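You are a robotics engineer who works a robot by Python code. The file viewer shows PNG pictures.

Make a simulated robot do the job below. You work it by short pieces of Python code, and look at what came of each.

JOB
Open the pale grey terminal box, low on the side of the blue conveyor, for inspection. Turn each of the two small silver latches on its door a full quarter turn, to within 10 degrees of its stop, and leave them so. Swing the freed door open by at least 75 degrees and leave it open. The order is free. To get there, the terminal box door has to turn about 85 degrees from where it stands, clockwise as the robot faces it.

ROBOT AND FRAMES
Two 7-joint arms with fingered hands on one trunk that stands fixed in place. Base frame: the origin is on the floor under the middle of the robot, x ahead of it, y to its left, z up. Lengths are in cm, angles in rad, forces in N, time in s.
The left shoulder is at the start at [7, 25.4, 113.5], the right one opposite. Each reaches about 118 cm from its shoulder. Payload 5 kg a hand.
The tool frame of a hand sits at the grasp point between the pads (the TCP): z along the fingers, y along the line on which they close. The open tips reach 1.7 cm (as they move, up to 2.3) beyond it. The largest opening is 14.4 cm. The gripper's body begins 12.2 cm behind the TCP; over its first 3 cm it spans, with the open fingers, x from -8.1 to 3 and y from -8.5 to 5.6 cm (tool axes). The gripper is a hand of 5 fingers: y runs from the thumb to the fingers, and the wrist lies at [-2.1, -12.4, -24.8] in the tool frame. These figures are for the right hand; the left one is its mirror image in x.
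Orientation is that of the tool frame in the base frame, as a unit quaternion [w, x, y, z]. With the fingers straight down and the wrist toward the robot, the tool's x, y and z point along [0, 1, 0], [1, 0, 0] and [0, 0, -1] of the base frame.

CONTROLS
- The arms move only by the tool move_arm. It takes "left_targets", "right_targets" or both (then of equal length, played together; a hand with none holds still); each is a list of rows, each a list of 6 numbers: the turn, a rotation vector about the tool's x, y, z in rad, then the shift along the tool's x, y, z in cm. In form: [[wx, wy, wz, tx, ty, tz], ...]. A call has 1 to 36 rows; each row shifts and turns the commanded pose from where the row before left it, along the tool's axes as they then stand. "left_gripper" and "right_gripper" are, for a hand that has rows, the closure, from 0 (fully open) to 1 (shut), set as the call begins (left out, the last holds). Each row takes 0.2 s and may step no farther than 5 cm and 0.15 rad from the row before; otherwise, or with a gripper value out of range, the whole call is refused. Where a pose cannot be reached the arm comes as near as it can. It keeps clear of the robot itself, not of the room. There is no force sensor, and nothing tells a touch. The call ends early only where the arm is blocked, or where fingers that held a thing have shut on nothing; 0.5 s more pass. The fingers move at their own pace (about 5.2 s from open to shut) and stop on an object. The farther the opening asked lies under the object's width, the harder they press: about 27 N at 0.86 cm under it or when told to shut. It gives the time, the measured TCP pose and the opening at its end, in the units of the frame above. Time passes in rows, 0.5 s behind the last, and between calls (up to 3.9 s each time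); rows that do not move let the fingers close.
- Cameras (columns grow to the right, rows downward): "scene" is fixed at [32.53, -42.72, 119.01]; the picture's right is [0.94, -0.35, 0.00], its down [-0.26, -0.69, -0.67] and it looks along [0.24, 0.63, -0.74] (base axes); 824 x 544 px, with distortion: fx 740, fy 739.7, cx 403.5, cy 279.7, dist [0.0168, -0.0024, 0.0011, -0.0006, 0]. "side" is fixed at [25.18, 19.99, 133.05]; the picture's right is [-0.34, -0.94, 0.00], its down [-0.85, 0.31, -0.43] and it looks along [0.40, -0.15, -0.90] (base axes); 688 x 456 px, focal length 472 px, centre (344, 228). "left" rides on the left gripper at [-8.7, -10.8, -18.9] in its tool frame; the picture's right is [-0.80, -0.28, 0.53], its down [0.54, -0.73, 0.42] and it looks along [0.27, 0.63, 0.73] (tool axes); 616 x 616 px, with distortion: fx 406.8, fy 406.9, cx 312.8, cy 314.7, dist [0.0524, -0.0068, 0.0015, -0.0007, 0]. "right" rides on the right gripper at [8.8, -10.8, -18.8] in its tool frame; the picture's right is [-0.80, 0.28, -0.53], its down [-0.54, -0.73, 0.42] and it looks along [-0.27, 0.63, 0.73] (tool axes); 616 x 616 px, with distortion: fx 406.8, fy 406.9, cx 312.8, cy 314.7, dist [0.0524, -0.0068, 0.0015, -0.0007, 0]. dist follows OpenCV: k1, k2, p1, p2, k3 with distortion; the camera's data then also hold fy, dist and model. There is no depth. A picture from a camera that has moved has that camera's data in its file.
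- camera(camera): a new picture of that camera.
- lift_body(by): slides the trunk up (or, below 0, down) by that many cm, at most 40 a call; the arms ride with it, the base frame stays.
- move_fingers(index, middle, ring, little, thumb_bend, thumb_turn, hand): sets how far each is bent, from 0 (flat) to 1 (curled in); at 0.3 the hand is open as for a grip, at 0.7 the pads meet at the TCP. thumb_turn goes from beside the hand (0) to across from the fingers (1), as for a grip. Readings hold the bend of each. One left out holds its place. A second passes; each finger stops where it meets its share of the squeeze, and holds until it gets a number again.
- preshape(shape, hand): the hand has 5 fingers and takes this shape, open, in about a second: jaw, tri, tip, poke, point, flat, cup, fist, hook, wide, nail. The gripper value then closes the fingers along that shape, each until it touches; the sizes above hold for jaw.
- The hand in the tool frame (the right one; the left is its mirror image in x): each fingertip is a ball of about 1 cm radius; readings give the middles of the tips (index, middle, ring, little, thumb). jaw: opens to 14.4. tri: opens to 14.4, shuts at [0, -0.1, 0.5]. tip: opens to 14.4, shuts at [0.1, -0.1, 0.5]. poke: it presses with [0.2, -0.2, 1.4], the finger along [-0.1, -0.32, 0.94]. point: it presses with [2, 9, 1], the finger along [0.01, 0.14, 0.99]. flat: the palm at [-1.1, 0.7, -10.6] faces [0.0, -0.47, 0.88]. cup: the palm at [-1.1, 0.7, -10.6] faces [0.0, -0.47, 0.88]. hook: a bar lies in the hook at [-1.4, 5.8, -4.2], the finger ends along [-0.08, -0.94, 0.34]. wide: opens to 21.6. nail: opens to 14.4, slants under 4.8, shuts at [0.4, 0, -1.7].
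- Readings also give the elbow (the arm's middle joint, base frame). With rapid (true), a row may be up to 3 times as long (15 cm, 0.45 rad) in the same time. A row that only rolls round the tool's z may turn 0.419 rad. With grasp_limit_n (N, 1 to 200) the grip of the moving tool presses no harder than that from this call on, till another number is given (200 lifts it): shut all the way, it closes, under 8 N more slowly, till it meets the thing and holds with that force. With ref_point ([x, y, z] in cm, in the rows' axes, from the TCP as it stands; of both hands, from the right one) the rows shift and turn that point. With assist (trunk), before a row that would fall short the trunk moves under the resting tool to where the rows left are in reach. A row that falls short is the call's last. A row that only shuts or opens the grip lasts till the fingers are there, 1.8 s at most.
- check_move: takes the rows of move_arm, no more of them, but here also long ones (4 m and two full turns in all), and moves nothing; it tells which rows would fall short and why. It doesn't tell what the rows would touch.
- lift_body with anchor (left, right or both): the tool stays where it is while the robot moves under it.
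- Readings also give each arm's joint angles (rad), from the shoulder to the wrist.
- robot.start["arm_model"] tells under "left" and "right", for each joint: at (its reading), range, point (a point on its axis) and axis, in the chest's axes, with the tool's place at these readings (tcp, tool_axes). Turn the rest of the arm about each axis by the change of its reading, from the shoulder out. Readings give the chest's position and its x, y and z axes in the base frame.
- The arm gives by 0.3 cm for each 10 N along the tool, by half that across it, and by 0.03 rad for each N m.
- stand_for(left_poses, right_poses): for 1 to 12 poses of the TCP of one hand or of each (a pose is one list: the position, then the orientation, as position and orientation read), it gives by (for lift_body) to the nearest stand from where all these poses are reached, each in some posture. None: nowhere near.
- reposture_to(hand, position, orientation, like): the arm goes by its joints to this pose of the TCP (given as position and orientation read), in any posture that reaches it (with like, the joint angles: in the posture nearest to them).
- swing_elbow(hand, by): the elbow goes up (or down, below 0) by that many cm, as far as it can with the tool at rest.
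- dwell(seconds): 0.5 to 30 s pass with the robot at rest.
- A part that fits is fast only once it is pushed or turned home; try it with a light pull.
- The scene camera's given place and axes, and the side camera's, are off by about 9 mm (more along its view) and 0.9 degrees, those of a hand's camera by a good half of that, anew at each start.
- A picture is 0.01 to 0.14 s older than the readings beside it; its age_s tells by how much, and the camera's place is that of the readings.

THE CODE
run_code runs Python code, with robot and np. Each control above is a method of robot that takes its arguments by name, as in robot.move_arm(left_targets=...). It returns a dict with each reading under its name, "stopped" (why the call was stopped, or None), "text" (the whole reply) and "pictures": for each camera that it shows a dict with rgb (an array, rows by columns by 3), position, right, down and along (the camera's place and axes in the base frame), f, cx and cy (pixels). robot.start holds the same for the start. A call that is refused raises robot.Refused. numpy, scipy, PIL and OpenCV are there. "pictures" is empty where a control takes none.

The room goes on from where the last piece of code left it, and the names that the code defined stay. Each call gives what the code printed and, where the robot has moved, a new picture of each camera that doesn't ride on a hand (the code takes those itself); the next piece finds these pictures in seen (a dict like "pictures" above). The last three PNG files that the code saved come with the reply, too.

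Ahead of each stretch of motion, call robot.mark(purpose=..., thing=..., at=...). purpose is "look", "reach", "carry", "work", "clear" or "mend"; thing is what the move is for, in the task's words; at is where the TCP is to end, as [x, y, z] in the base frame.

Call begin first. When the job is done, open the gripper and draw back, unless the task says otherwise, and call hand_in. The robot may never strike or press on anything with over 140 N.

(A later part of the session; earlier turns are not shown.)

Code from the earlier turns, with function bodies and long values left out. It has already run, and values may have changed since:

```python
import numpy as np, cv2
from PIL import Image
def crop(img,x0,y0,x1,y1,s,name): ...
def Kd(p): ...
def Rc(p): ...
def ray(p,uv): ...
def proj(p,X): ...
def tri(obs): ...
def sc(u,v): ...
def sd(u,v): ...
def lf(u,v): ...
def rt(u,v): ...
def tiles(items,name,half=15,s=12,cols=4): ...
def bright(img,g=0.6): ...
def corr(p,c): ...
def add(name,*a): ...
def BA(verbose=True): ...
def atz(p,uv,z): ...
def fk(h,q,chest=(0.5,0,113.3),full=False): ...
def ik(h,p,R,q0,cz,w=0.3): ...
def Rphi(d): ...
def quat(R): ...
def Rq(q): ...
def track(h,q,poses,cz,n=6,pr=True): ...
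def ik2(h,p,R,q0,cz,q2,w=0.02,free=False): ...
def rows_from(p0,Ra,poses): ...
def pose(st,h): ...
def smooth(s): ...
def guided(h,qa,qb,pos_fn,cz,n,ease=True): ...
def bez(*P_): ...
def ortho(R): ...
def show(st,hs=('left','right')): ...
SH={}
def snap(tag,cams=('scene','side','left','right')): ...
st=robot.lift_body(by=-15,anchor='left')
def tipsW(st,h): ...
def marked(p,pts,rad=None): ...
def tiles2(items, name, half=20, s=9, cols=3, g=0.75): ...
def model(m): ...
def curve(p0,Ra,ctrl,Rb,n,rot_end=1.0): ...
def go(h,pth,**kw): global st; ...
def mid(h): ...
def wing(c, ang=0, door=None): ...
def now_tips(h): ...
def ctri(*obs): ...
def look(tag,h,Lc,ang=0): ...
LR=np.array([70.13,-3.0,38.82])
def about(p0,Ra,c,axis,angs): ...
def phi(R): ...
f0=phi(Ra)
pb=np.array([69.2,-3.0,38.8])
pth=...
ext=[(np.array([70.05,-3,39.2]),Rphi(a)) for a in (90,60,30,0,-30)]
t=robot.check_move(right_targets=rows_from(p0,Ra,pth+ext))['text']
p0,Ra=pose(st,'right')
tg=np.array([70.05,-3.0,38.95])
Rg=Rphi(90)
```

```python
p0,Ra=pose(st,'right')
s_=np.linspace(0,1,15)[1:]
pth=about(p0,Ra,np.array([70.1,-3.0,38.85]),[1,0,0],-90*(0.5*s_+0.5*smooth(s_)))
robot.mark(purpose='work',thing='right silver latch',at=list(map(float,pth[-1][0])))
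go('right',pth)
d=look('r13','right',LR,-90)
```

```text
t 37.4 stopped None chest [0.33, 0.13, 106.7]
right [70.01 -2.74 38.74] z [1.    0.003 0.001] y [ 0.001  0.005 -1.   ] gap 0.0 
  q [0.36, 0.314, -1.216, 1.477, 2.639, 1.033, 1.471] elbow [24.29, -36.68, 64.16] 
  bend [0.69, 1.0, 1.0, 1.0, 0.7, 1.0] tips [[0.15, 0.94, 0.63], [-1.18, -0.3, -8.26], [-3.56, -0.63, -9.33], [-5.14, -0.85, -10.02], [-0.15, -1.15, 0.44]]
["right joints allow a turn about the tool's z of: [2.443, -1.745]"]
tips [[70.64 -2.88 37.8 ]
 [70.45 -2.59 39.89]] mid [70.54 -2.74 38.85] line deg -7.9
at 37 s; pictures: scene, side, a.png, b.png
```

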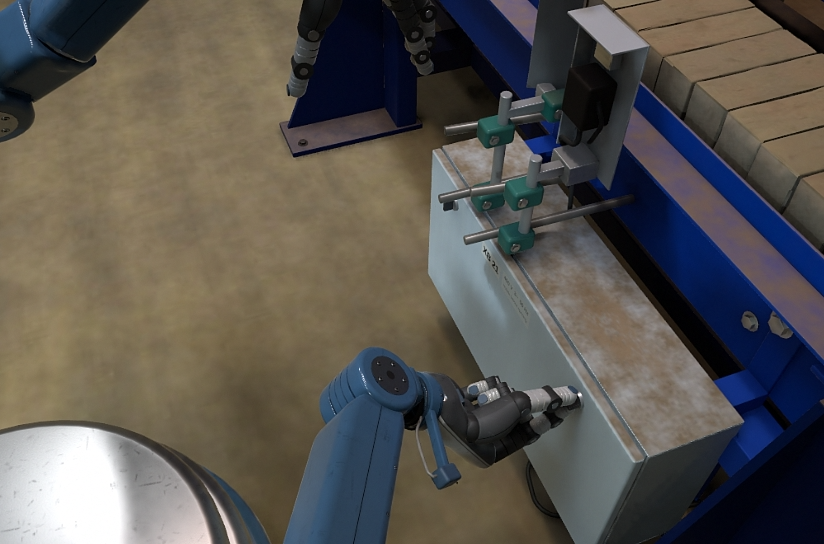

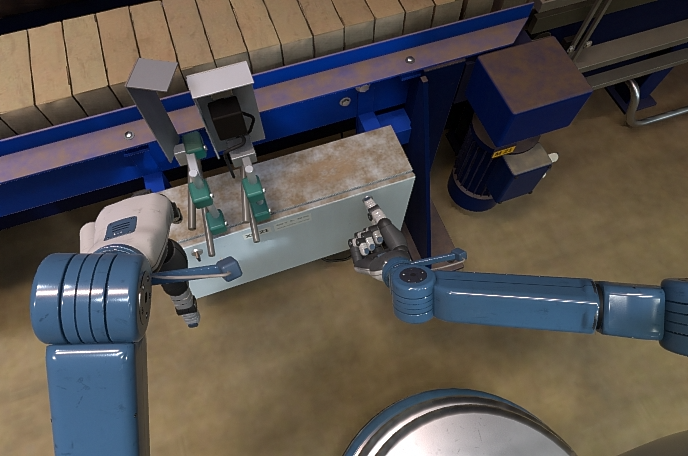

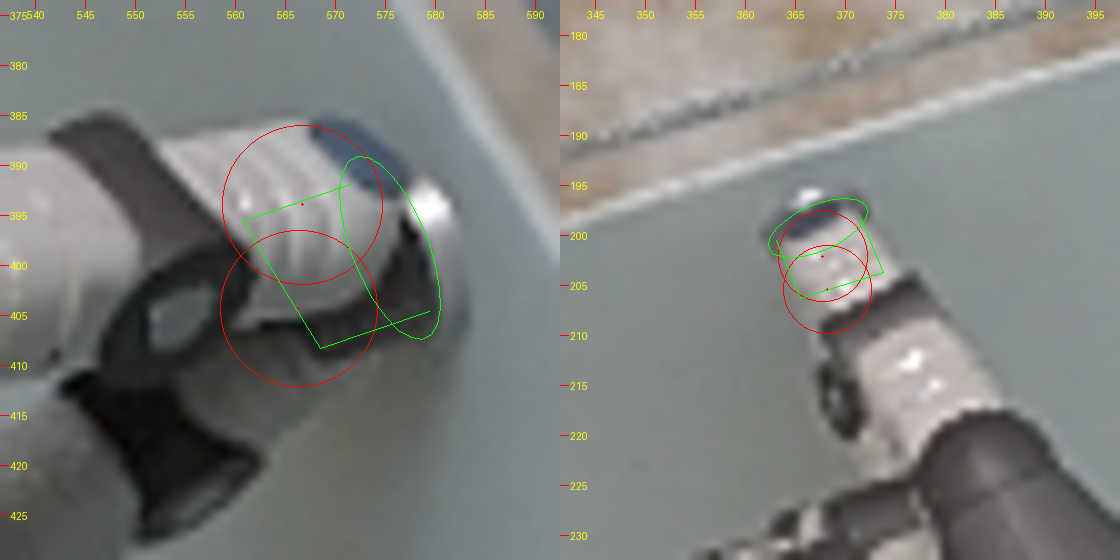

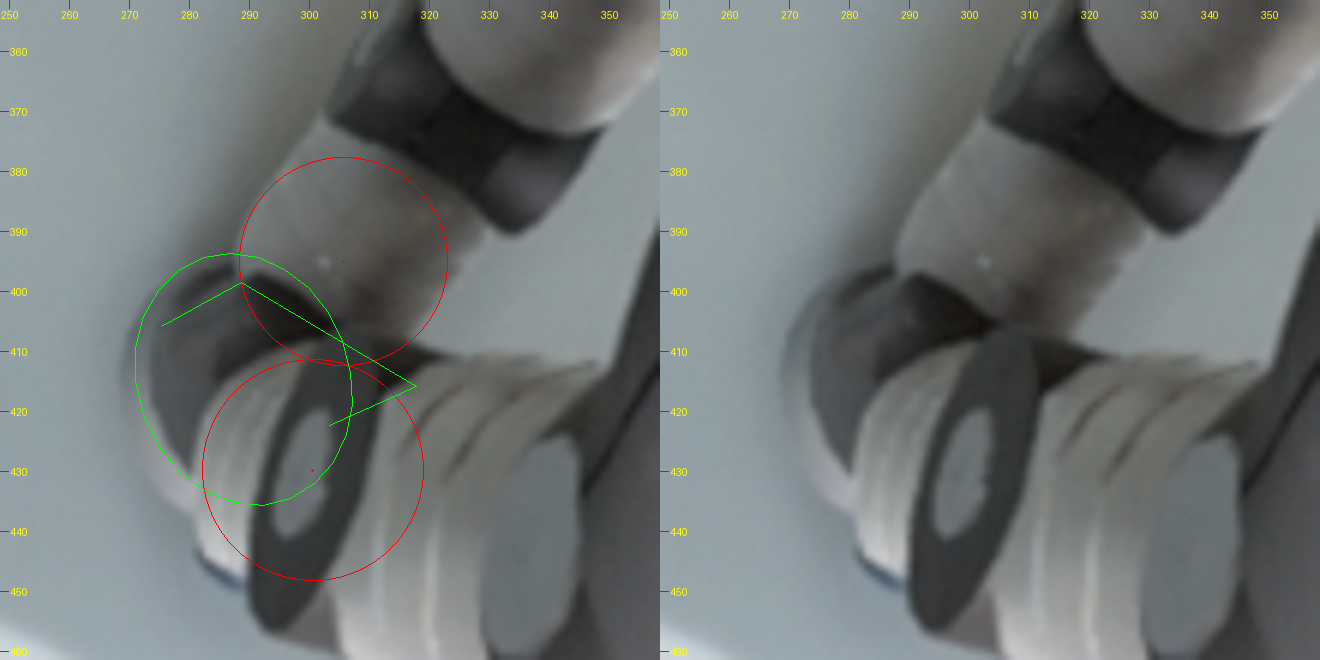

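```python
LL=np.array([70.15,36.12,38.82])
qL=np.array(st['left_joint angles']); cz=106.2
p0,Ra=pose(st,'left'); print(fk('left',qL,(0.5,0,cz))[0],p0)
pg=np.array([68.3,36.12,38.8])
qg,e=ik2('left',pg,Rphi(90),np.array([-0.06,0.2,-0.3,1.2,1.4,1.0,0.56]),cz,0.2); print(qg.round(2),e)
path,qs=guided('left',qL,qg,bez(p0,[56,37,50],[58,37,38.8],pg),cz,28)
path=[(p,ortho(R)) for p,R in path]; path[-1]=(pg,Rphi(90))
def segd(P_,a,b):
    a=np.array(a,float);b=np.array(b,float);t=np.clip((P_-a)@(b-a)/((b-a)@(b-a)),0,1); return np.linalg.norm(P_-(a+t[:,None]*(b-a)),axis=1)
RODS=[([67.6,32.5,44.0],[90,32.5,44]),([68,32.9,56.1],[80,32.9,56.1]),([67.6,23.2,44],[90,23.2,44]),([68,23.3,52.5],[80,23.3,52.5])]
def handpts(gap):  # left hand, tip shape, link centres
    g=gap/2+1
    return np.array([[0,g,.7],[0,max(g,4),-2.5],[-1,max(5,.8*g),-5],[1.5,4,-3.5],[4,4,-4],[6.5,4,-5],[1.5,0,-3],[4,0,-4],[0,-g,.5],[0,-max(g,3),-3],[0,-max(g,5),-6],[-8.7,-10.8,-18.9]])
for i,((p,R),q) in enumerate(zip(path,qs)):
    J=fk('left',q,(0.5,0,cz),True)[2]; H=p+handpts(max(3.2,14.4-2.6*.2*i))@R.T
    print(p.round(1),'z',R[:,2].round(2),'rod clear',round(min(segd(H,*r).min() for r in RODS)-1.8,1),'elbow',J[3].round(0),'wrist',J[5].round(0),q.round(2))
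rows=rows_from(p0,Ra,path); A=np.array(rows); print(np.linalg.norm(A[:,:3],axis=1).max(),np.linalg.norm(A[:,:3],axis=1).sum(),np.linalg.norm(A[:,3:],axis=1).max())
for angs in [(90,110,130,150,170,180,190,200),(90,70,50,30,15,0,-10,-20)]:
    print(robot.check_move(left_targets=rows_from(p0,Ra,path+[(LL,Rphi(a)) for a in angs]))['text'])
```

```text
[56.58320664 33.78625067 67.24147749] [56.81 33.81 67.15]
[-0.05  0.2  -0.37  1.18  1.43  1.02  0.59] 2.368834797450818e-06
[56.8 34.  66.1] z [ 0.01 -0.02 -1.  ] rod clear 8.2 elbow [11. 49. 66.] wrist [44. 37. 91.] [ 0.    0.53  0.04  2.34  0.46 -1.62  0.34]
[56.7 34.2 65. ] z [ 0.02 -0.03 -1.  ] rod clear 7.2 elbow [ 9. 50. 66.] wrist [44. 37. 89.] [-0.03  0.55  0.05  2.33  0.49 -1.56  0.35]
[56.7 34.4 63.7] z [ 0.03 -0.06 -1.  ] rod clear 6.3 elbow [ 8. 51. 67.] wrist [44. 38. 88.] [-0.07  0.57  0.06  2.31  0.51 -1.49  0.35]
[56.7 34.7 62.2] z [ 0.04 -0.09 -1.  ] rod clear 5.3 elbow [ 6. 52. 67.] wrist [43. 39. 86.] [-0.11  0.59  0.07  2.29  0.54 -1.41  0.36]
[56.6 34.9 60.7] z [ 0.05 -0.13 -0.99] rod clear 4.5 elbow [ 5. 52. 68.] wrist [43. 40. 84.] [-0.16  0.61  0.08  2.26  0.57 -1.32  0.37]
[56.7 35.1 59.1] z [ 0.07 -0.18 -0.98] rod clear 3.8 elbow [ 3. 53. 68.] wrist [43. 42. 82.] [-0.2   0.62  0.09  2.23  0.61 -1.23  0.38]
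[56.7 35.4 57.5] z [ 0.09 -0.23 -0.97] rod clear 3.6 elbow [ 2. 53. 69.] wrist [42. 43. 80.] [-0.24  0.63  0.1   2.2   0.64 -1.13  0.39]
[56.8 35.6 55.8] z [ 0.11 -0.29 -0.95] rod clear 3.7 elbow [ 0. 53. 69.] wrist [42. 44. 77.] [-0.28  0.63  0.11  2.16  0.68 -1.02  0.4 ]
[56.9 35.8 54.2] z [ 0.15 -0.35 -0.92] rod clear 4.4 elbow [-1. 53. 69.] wrist [41. 45. 75.] [-0.32  0.63  0.11  2.11  0.72 -0.91  0.41]
[57.1 36.  52.5] z [ 0.19 -0.42 -0.89] rod clear 5.3 elbow [-3. 53. 70.] wrist [40. 46. 72.] [-0.36  0.62  0.12  2.07  0.76 -0.8   0.42]
[57.3 36.1 50.9] z [ 0.24 -0.48 -0.84] rod clear 6.3 elbow [-4. 52. 69.] wrist [39. 47. 69.] [-0.38  0.6   0.11  2.02  0.81 -0.69  0.43]
[57.6 36.3 49.4] z [ 0.3  -0.53 -0.79] rod clear 7.1 elbow [-5. 51. 69.] wrist [38. 48. 66.] [-0.41  0.58  0.1   1.97  0.85 -0.57  0.44]
[58.  36.4 47.9] z [ 0.37 -0.57 -0.73] rod clear 6.5 elbow [-6. 51. 69.] wrist [37. 48. 62.] [-0.42  0.56  0.09  1.91  0.89 -0.45  0.45]
[58.4 36.5 46.5] z [ 0.44 -0.6  -0.67] rod clear 6.1 elbow [-6. 50. 68.] wrist [36. 47. 59.] [-0.43  0.54  0.07  1.86  0.94 -0.33  0.46]
[58.9 36.6 45.3] z [ 0.51 -0.61 -0.6 ] rod clear 5.9 elbow [-6. 48. 68.] wrist [35. 47. 56.] [-0.43  0.51  0.04  1.81  0.98 -0.21  0.47]
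[59.4 36.6 44.1] z [ 0.59 -0.61 -0.53] rod clear 5.9 elbow [-6. 47. 67.] wrist [35. 45. 53.] [-0.42  0.49  0.    1.75  1.02 -0.09  0.48]
[60.  36.6 43.1] z [ 0.66 -0.59 -0.46] rod clear 5.9 elbow [-6. 46. 66.] wrist [34. 44. 51.] [-0.4   0.46 -0.03  1.7   1.07  0.03  0.49]
[60.7 36.6 42.2] z [ 0.72 -0.56 -0.4 ] rod clear 5.9 elbow [-6. 45. 66.] wrist [34. 42. 48.] [-0.38  0.44 -0.07  1.65  1.11  0.14  0.5 ]
[61.4 36.6 41.4] z [ 0.79 -0.52 -0.33] rod clear 6.0 elbow [-5. 44. 65.] wrist [34. 40. 46.] [-0.36  0.41 -0.11  1.6   1.15  0.26  0.52]
[62.2 36.6 40.7] z [ 0.84 -0.47 -0.27] rod clear 6.0 elbow [-4. 42. 64.] wrist [35. 38. 44.] [-0.33  0.38 -0.15  1.55  1.19  0.37  0.53]
[63.  36.5 40.1] z [ 0.88 -0.41 -0.22] rod clear 5.2 elbow [-2. 41. 63.] wrist [35. 36. 42.] [-0.3   0.36 -0.19  1.5   1.23  0.47  0.54]
[63.8 36.5 39.7] z [ 0.92 -0.35 -0.17] rod clear 4.6 elbow [-1. 40. 62.] wrist [36. 34. 41.] [-0.26  0.33 -0.22  1.45  1.27  0.57  0.54]
[64.7 36.4 39.4] z [ 0.95 -0.28 -0.13] rod clear 4.2 elbow [ 0. 39. 62.] wrist [37. 32. 40.] [-0.22  0.3  -0.25  1.4   1.3   0.66  0.55]
[65.5 36.4 39.1] z [ 0.97 -0.22 -0.09] rod clear 3.8 elbow [ 2. 37. 61.] wrist [38. 30. 39.] [-0.19  0.28 -0.28  1.35  1.33  0.75  0.56]
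[66.3 36.3 39. ] z [ 0.99 -0.15 -0.06] rod clear 3.6 elbow [ 4. 36. 61.] wrist [40. 28. 38.] [-0.15  0.26 -0.31  1.31  1.36  0.83  0.57]
[67.  36.2 38.9] z [ 0.99 -0.1  -0.04] rod clear 3.5 elbow [ 5. 35. 60.] wrist [41. 26. 37.] [-0.11  0.23 -0.33  1.26  1.39  0.9   0.58]
[67.7 36.2 38.8] z [ 1.   -0.04 -0.02] rod clear 3.5 elbow [ 7. 34. 60.] wrist [42. 25. 37.] [-0.08  0.22 -0.35  1.22  1.41  0.97  0.58]
[68.3 36.1 38.8] z [1. 0. 0.] rod clear 3.5 elbow [ 8. 33. 60.] wrist [43. 24. 37.] [-0.05  0.2  -0.37  1.18  1.43  1.02  0.59]
0.11713132477184506 2.2360668507491948 1.677745451120057
every row is in reach
left fingertips at the last pose, as now bent (base frame): [[70.5, 32.5, 46.3], [70.6, 34.8, 47.2], [70.0, 37.0, 48.1], [67.4, 39.1, 48.6], [70.3, 39.0, 31.2]]
every row is in reach
left fingertips at the last pose, as now bent (base frame): [[70.5, 34.3, 31.1], [70.6, 31.9, 31.8], [70.0, 29.7, 32.5], [67.4, 27.7, 33.5], [70.3, 39.0, 46.8]]
at 37 s; pictures: scene, side
```

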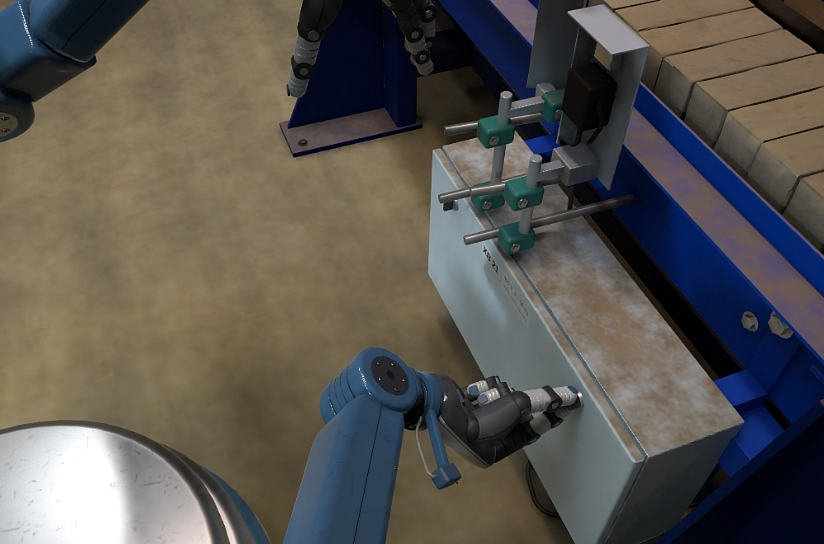

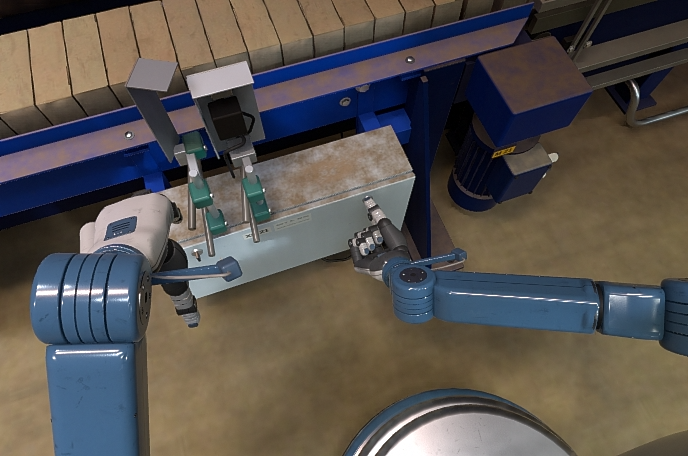

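```python
p0,Ra=pose(st,'right')
pth=about(p0,Ra,np.array([70.1,-3.0,38.85]),[1,0,0],[-5,-10])
pth=[(p+np.array([0,-0.1,0])*(i+1)/2,R) for i,(p,R) in enumerate(pth)]
go('right',pth)
d=snap('r14'); d['st']=st
robot.mark(purpose='reach',thing='left silver latch',at=[70.05,36.12,38.8])
st=robot.preshape(shape='tip',hand='left')
go('left',path,left_gripper=0.78); show(st,['right'])
d=look('l1','left',LL,0)
tiles2([(SH[t]['right'],LR,[],wing(LR,-90) if k else []) for k in (0,1) for t in ('r13','r14','l1')],'c.png',half=28,s=8,cols=3,g=0.5)
```

```text
t 38.3 stopped None chest [0.35, 0.12, 106.67]
right [70.01 -2.76 38.71] z [1. 0. 0.] y [ 0.    -0.165 -0.986] gap 0.03 
  q [0.382, 0.272, -1.251, 1.433, 2.621, 1.157, 1.372] elbow [24.93, -34.58, 64.52] 
  bend [0.69, 1.0, 1.0, 1.0, 0.7, 1.0] tips [[0.15, 0.94, 0.63], [-1.18, -0.3, -8.26], [-3.56, -0.63, -9.33], [-5.14, -0.85, -10.02], [-0.1, -1.07, 0.4]]
["right joints allow a turn about the tool's z of: [2.618, -1.571]"]
t 47.1 stopped None chest [0.25, 0.07, 106.65]
left [68.25 36.16 38.93] z [ 1.    -0.001 -0.001] y [0.001 1.    0.001] gap 3.89 
  q [-0.075, 0.108, -0.211, 1.187, 1.26, 0.92, 0.62] elbow [7.08, 29.7, 59.75] 
  bend [0.61, 0.93, 0.95, 0.96, 0.61, 1.0] tips [[-0.93, 2.61, 0.59], [1.94, -0.6, -6.7], [3.61, -0.97, -7.77], [5.26, -1.25, -8.78], [0.03, -2.71, 0.35]]
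["left joints allow a turn about the tool's z of: [6.283, -1.396]"]
t 47.1 stopped None chest [0.25, 0.07, 106.65]
right [69.93 -2.85 38.72] z [ 1.    -0.003  0.001] y [ 0.001 -0.166 -0.986] gap 0.15 
  q [0.38, 0.274, -1.25, 1.431, 2.62, 1.154, 1.372] elbow [24.93, -34.58, 64.52] 
  bend [0.7, 1.0, 1.0, 1.0, 0.7, 1.0] tips [[0.26, 0.97, 0.5], [-1.18, -0.3, -8.26], [-3.56, -0.63, -9.33], [-5.14, -0.85, -10.02], [-0.29, -1.13, 0.36]]
tips [[68.85 38.77 39.86]
 [68.6  33.45 38.9 ]] mid [68.72 36.11 39.38] line deg 100.3
at 48 s; pictures: scene, side, a.png, b.png, c.png
```

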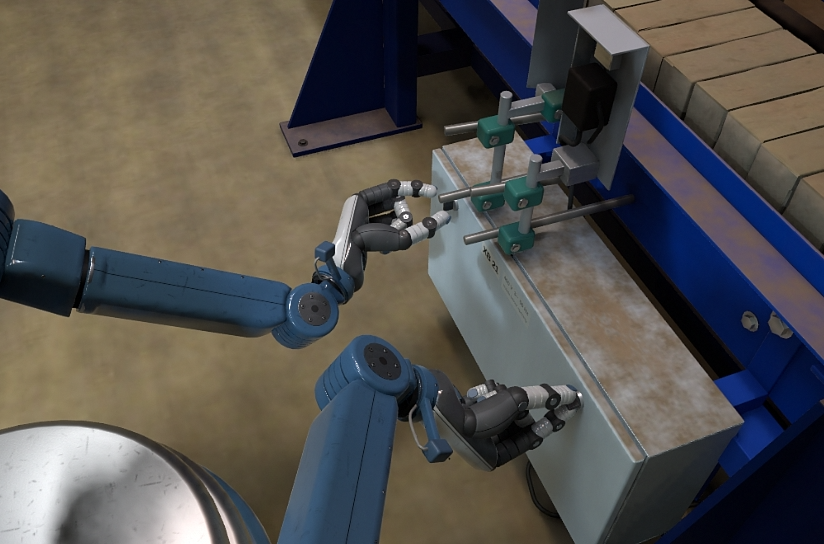

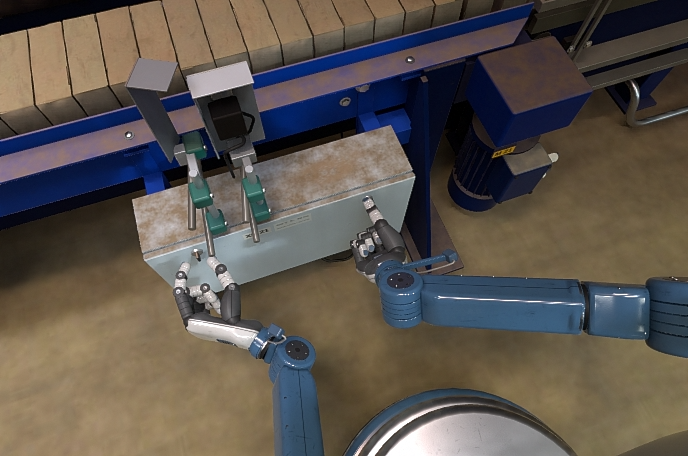

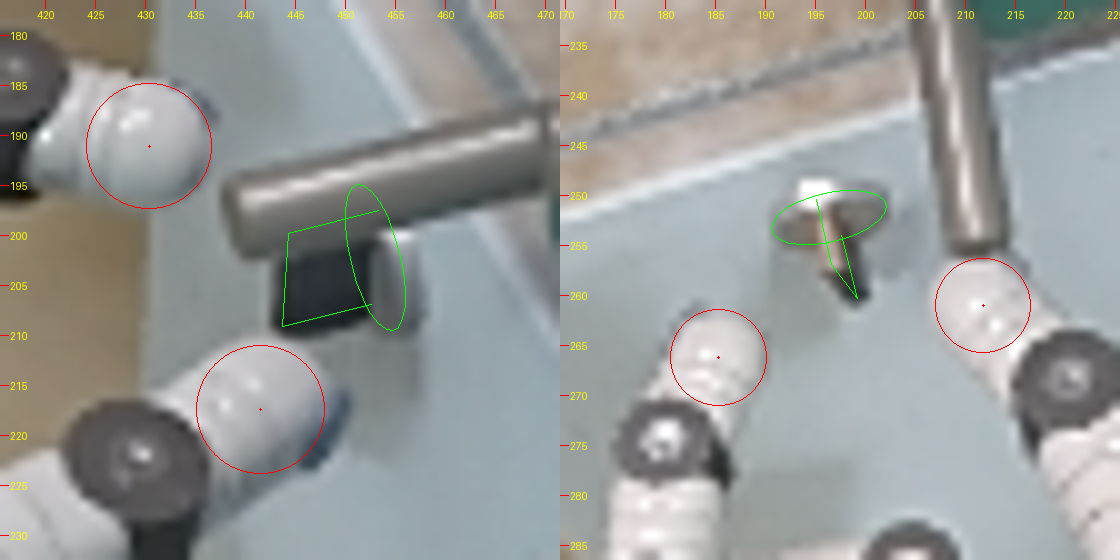

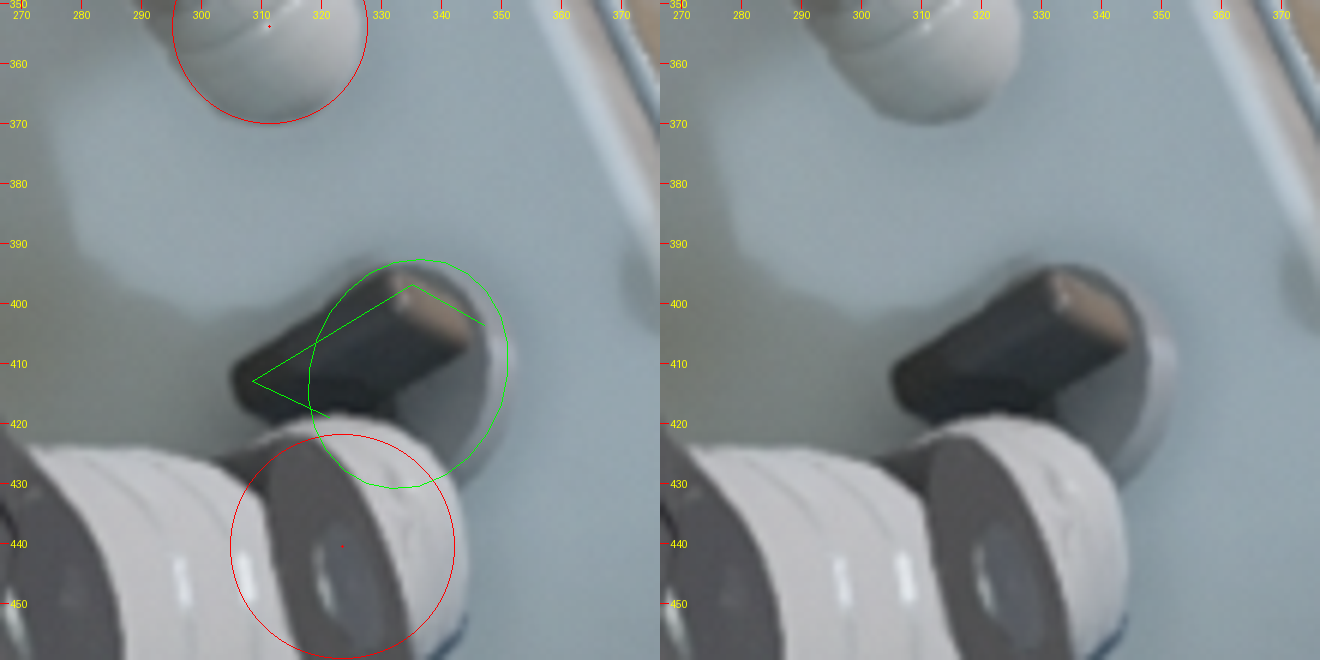

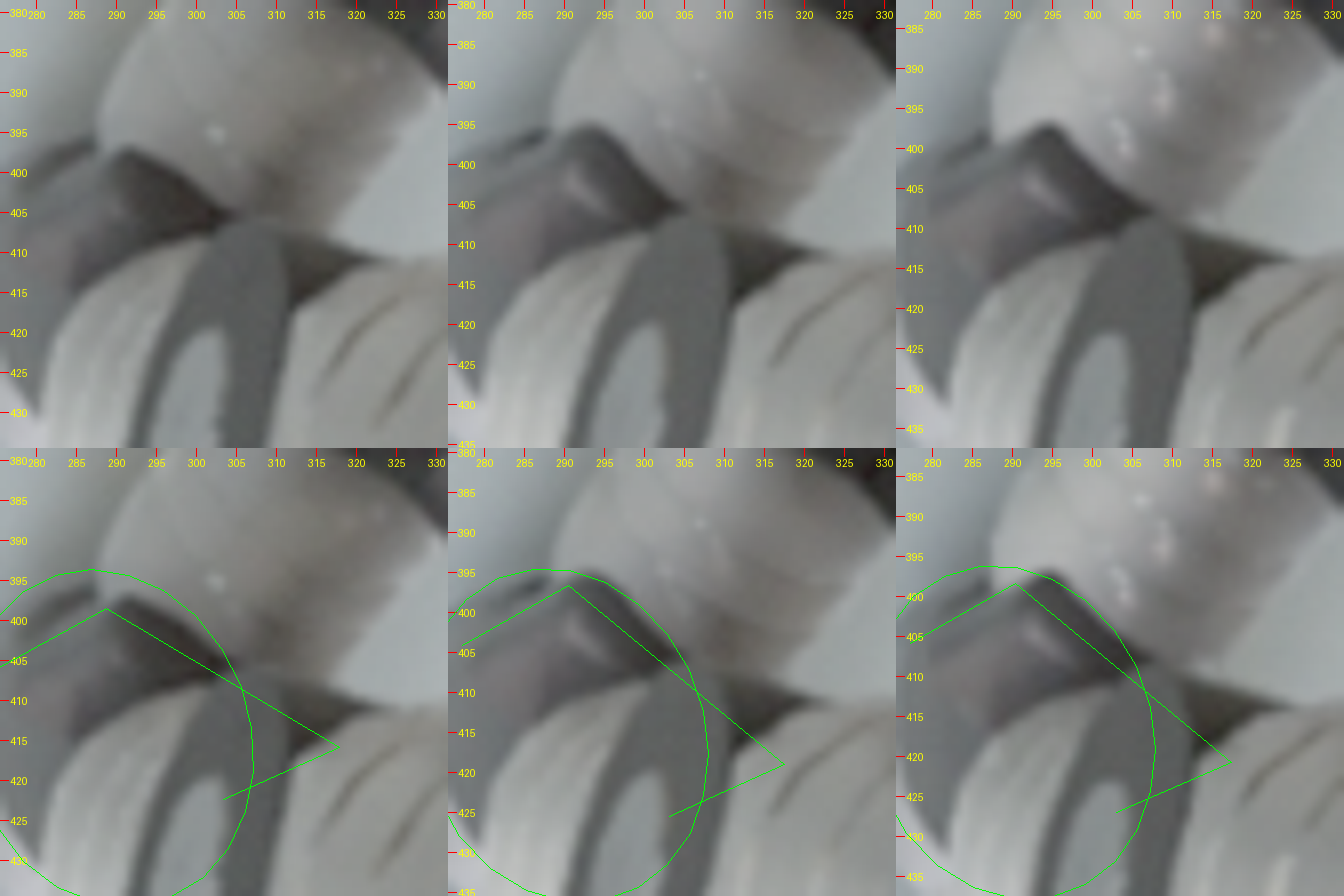

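```python
LL=np.array([70.12,36.12,38.72])
p0,Ra=pose(st,'left'); tg=np.array([70.0,36.08,38.45]); Rg=Rphi(90)
robot.mark(purpose='reach',thing='left silver latch',at=list(map(float,tg)))
go('left',curve(p0,Ra,[tg-[0.8,0,0],tg],Rg,3))
p0,Ra=pose(st,'left')
go('left',[(tg,Rg)]*6,left_gripper=1.0)
d=look('l2','left',LL,0); print(now_tips('left')[[0,4]])
```

```text
t 49.0 stopped None chest [0.26, 0.07, 106.65]
left [70.05 36.21 38.48] z [ 1.    -0.001 -0.   ] y [0.001 1.    0.001] gap 3.89 
  q [-0.03, 0.103, -0.213, 1.129, 1.251, 0.92, 0.639] elbow [8.97, 29.48, 59.75] 
  bend [0.61, 0.93, 0.95, 0.96, 0.61, 1.0] tips [[-0.93, 2.61, 0.59], [2.11, -0.59, -6.71], [3.68, -1.05, -7.84], [5.26, -1.25, -8.78], [0.03, -2.71, 0.35]]
["left joints allow a turn about the tool's z of: [6.283, -1.396]"]
t 50.8 stopped None chest [0.26, 0.06, 106.65]
left [69.94 36.08 38.56] z [ 1.    -0.001 -0.001] y [0.001 1.    0.001] gap 3.89 
  q [-0.033, 0.101, -0.213, 1.134, 1.251, 0.92, 0.634] elbow [8.86, 29.47, 59.74] 
  bend [0.51, 0.93, 0.95, 0.96, 0.72, 1.0] tips [[-0.89, 4.44, 0.58], [2.03, -0.49, -6.7], [3.65, -0.98, -7.8], [5.26, -1.25, -8.78], [-0.01, -1.17, 0.51]]
["left joints allow a turn about the tool's z of: [6.283, -1.396]"]
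tips [[70.53 40.52 39.46]
 [70.45 34.91 38.57]] mid [70.49 37.71 39.01] line deg 99.0
[[70.  37.9 39.4]
 [70.1 35.5 38.4]]
at 51 s; pictures: scene, side, a.png, b.png
```

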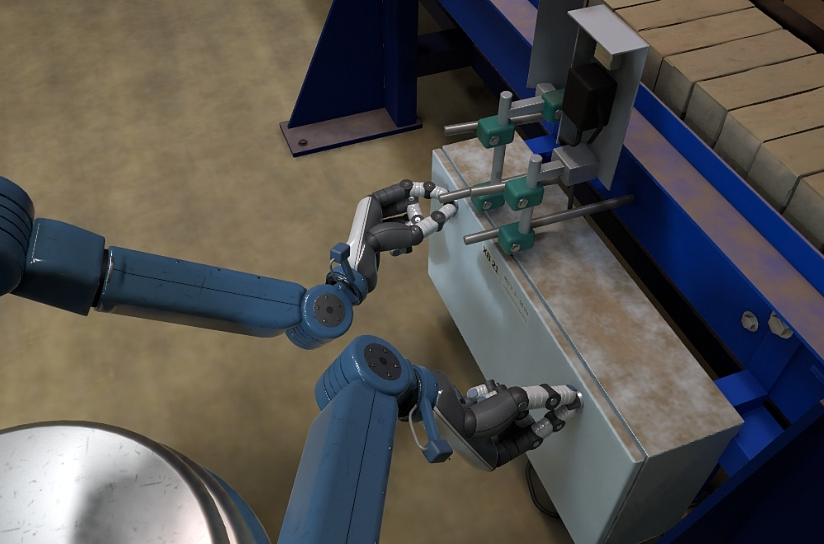

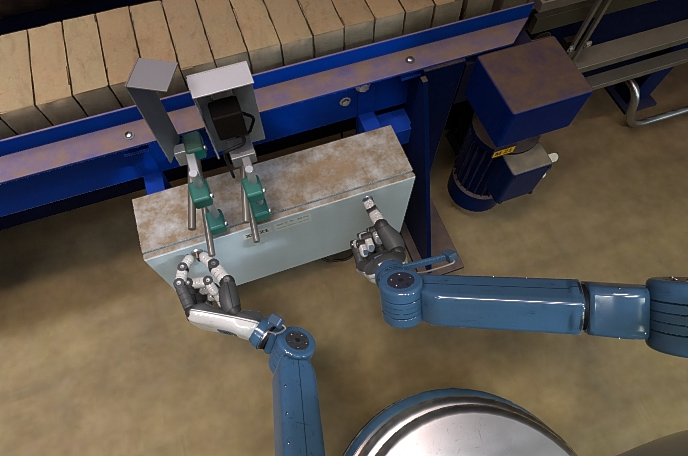

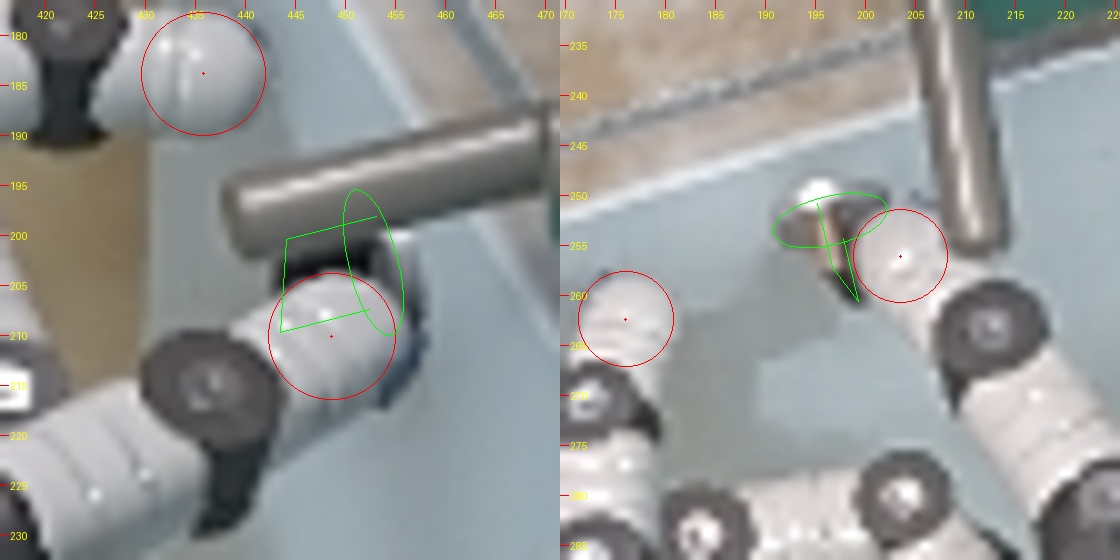

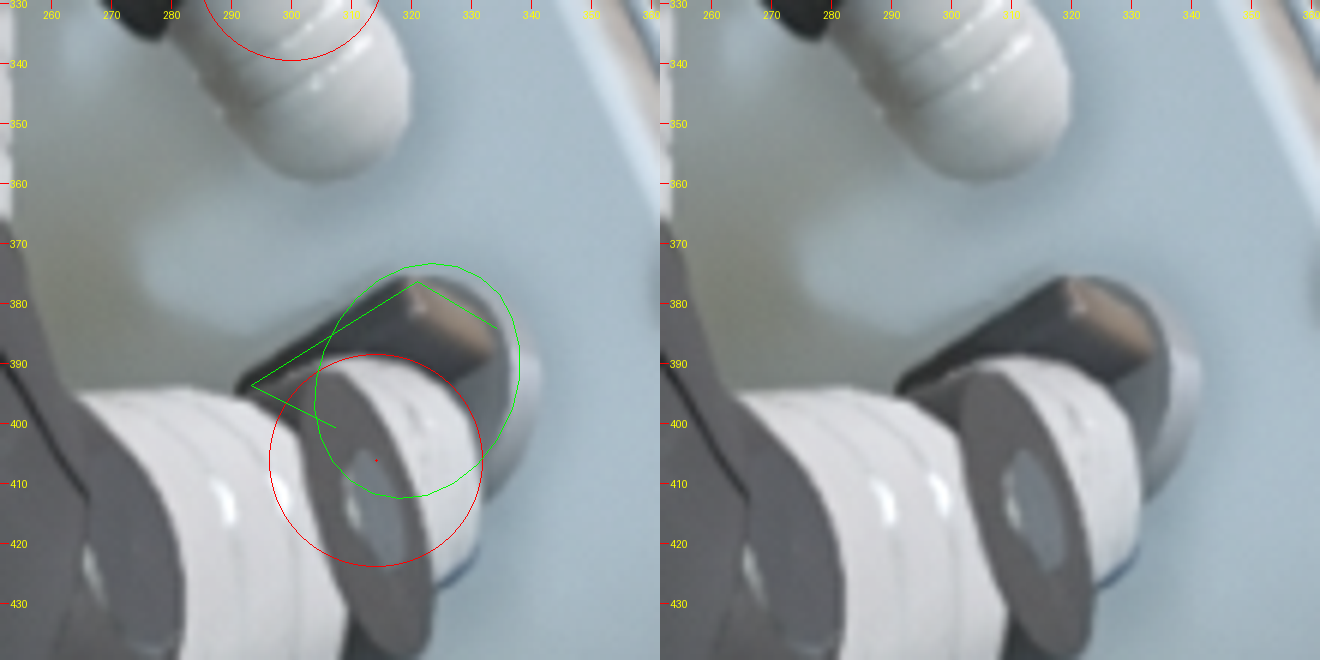

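```python
print(now_tips('left'))
d=look('l2b','left',LL,0); print(now_tips('left')[[0,4]])
Image.fromarray(bright(d['left']['rgb'],.7)).resize((1232,1232),Image.BICUBIC).save('c.png')
```

```text
[[70.  37.9 39.4]
 [62.7 35.3 36.4]
 [61.7 34.9 34.7]
 [60.7 34.8 33.2]
 [70.1 35.5 38.4]]
tips [[70.53 40.52 39.46]
 [70.45 34.91 38.57]] mid [70.49 37.71 39.01] line deg 99.0
[[70.  37.9 39.4]
 [70.1 35.5 38.4]]
at 51 s; pictures: scene, side, a.png, b.png, c.png
```

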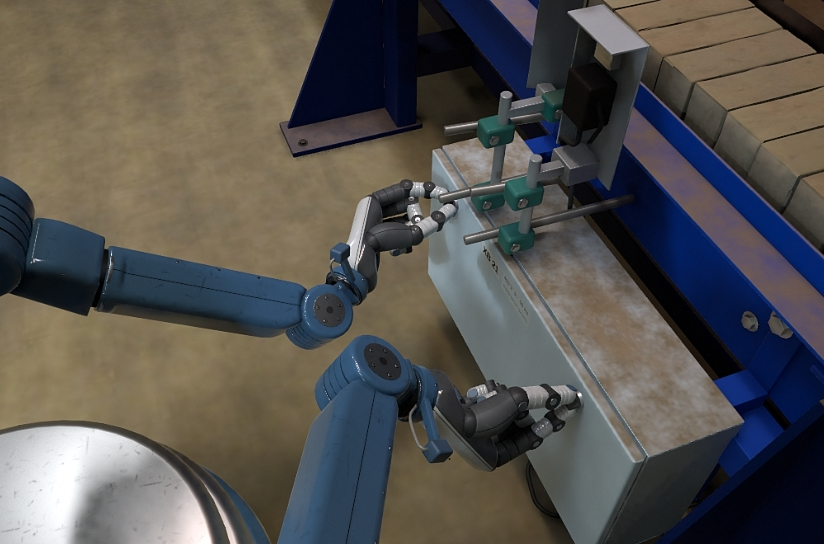

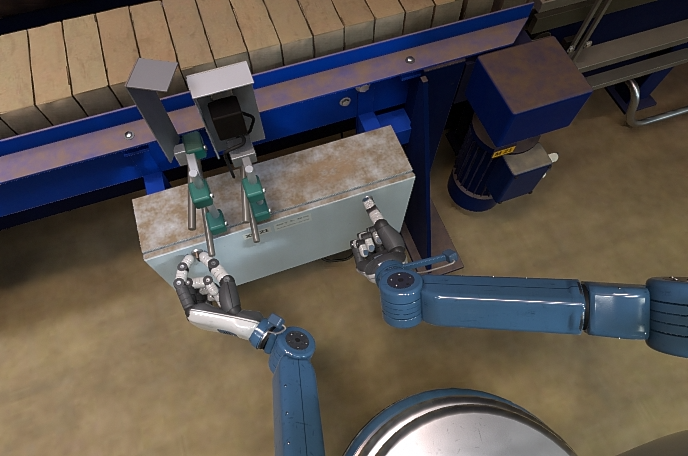

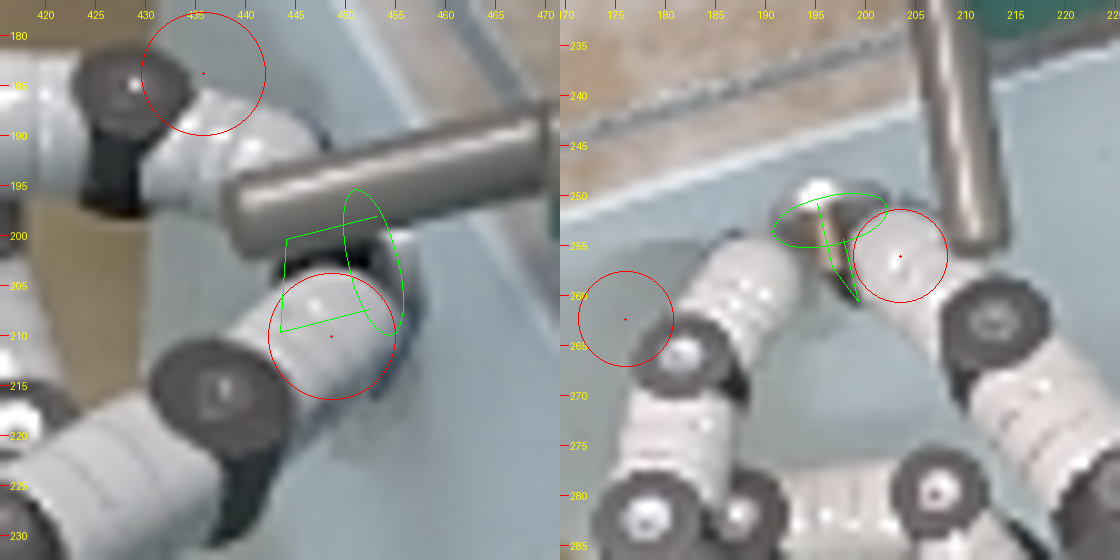

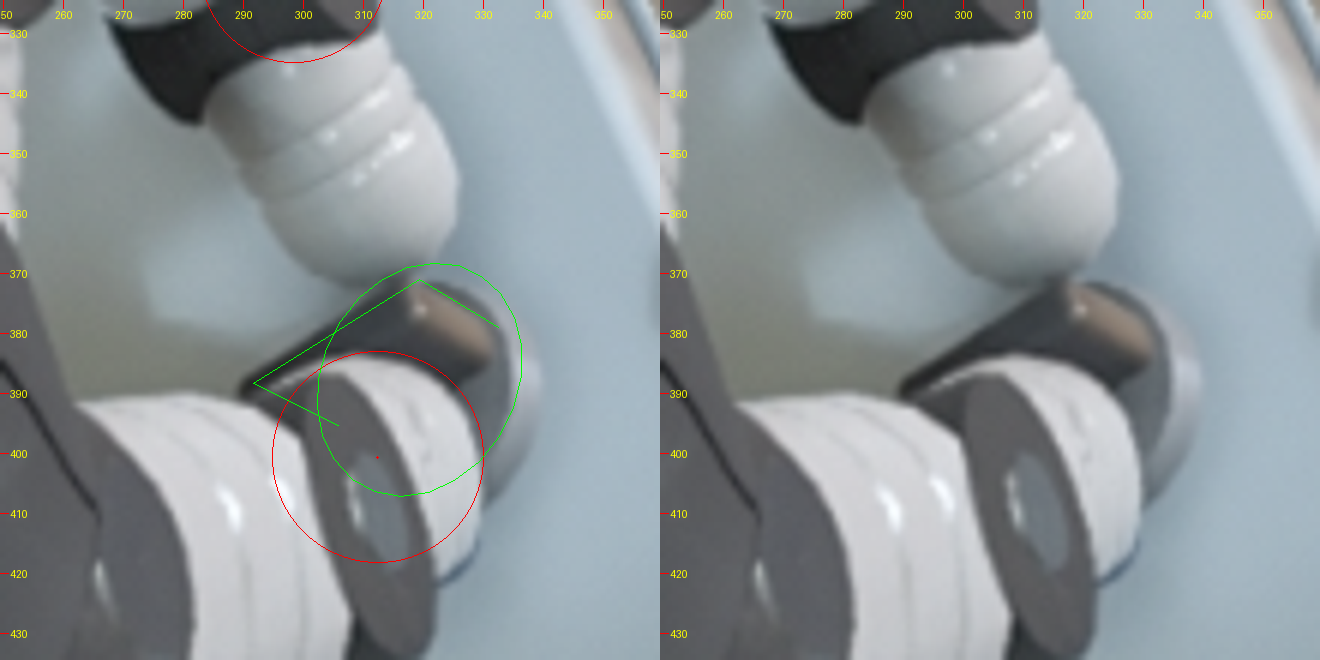

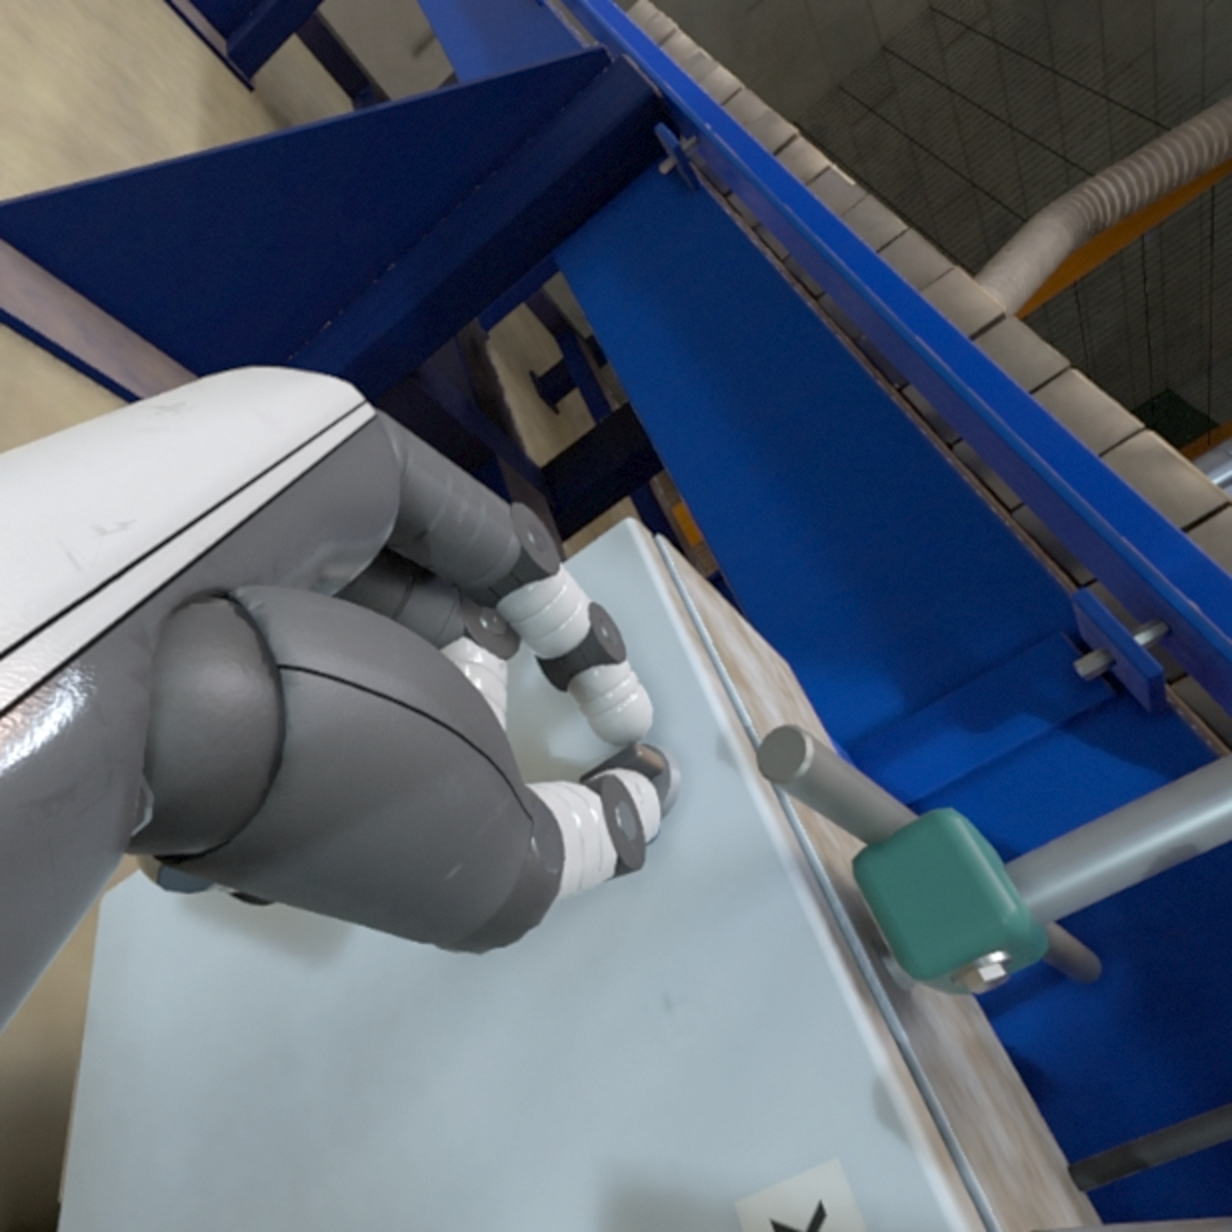

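```python
p0,Ra=pose(st,'left')
dl=np.array([0.35,-0.9,-0.15])
go('left',[(p0+dl*s,Ra) for s in (0.35,0.7,1,1)])
d=look('l3','left',LL,0); print(now_tips('left')[[0,4]])
```

```text
t 52.7 stopped None chest [0.25, -0.01, 106.59]
left [70.09 34.83 38.64] z [ 1.    -0.     0.006] y [-0.     1.     0.006] gap 1.77 
  q [-0.023, 0.086, -0.218, 1.119, 1.241, 0.935, 0.637] elbow [9.04, 28.76, 60.14] 
  bend [0.65, 1.0, 1.0, 1.0, 0.7, 1.0] tips [[-0.48, 2.21, 0.28], [1.41, -0.32, -8.41], [3.56, -0.62, -9.33], [5.33, -0.85, -9.96], [0.06, 0.08, 0.2]]
["left joints allow a turn about the tool's z of: [6.283, -1.396]"]
tips [[70.37 37.04 39.13]
 [70.29 34.91 38.58]] mid [70.33 35.97 38.86] line deg 104.6
[[70.5 37.2 38.8]
 [70.4 35.1 38.2]]
at 53 s; pictures: scene, side, a.png, b.png
```

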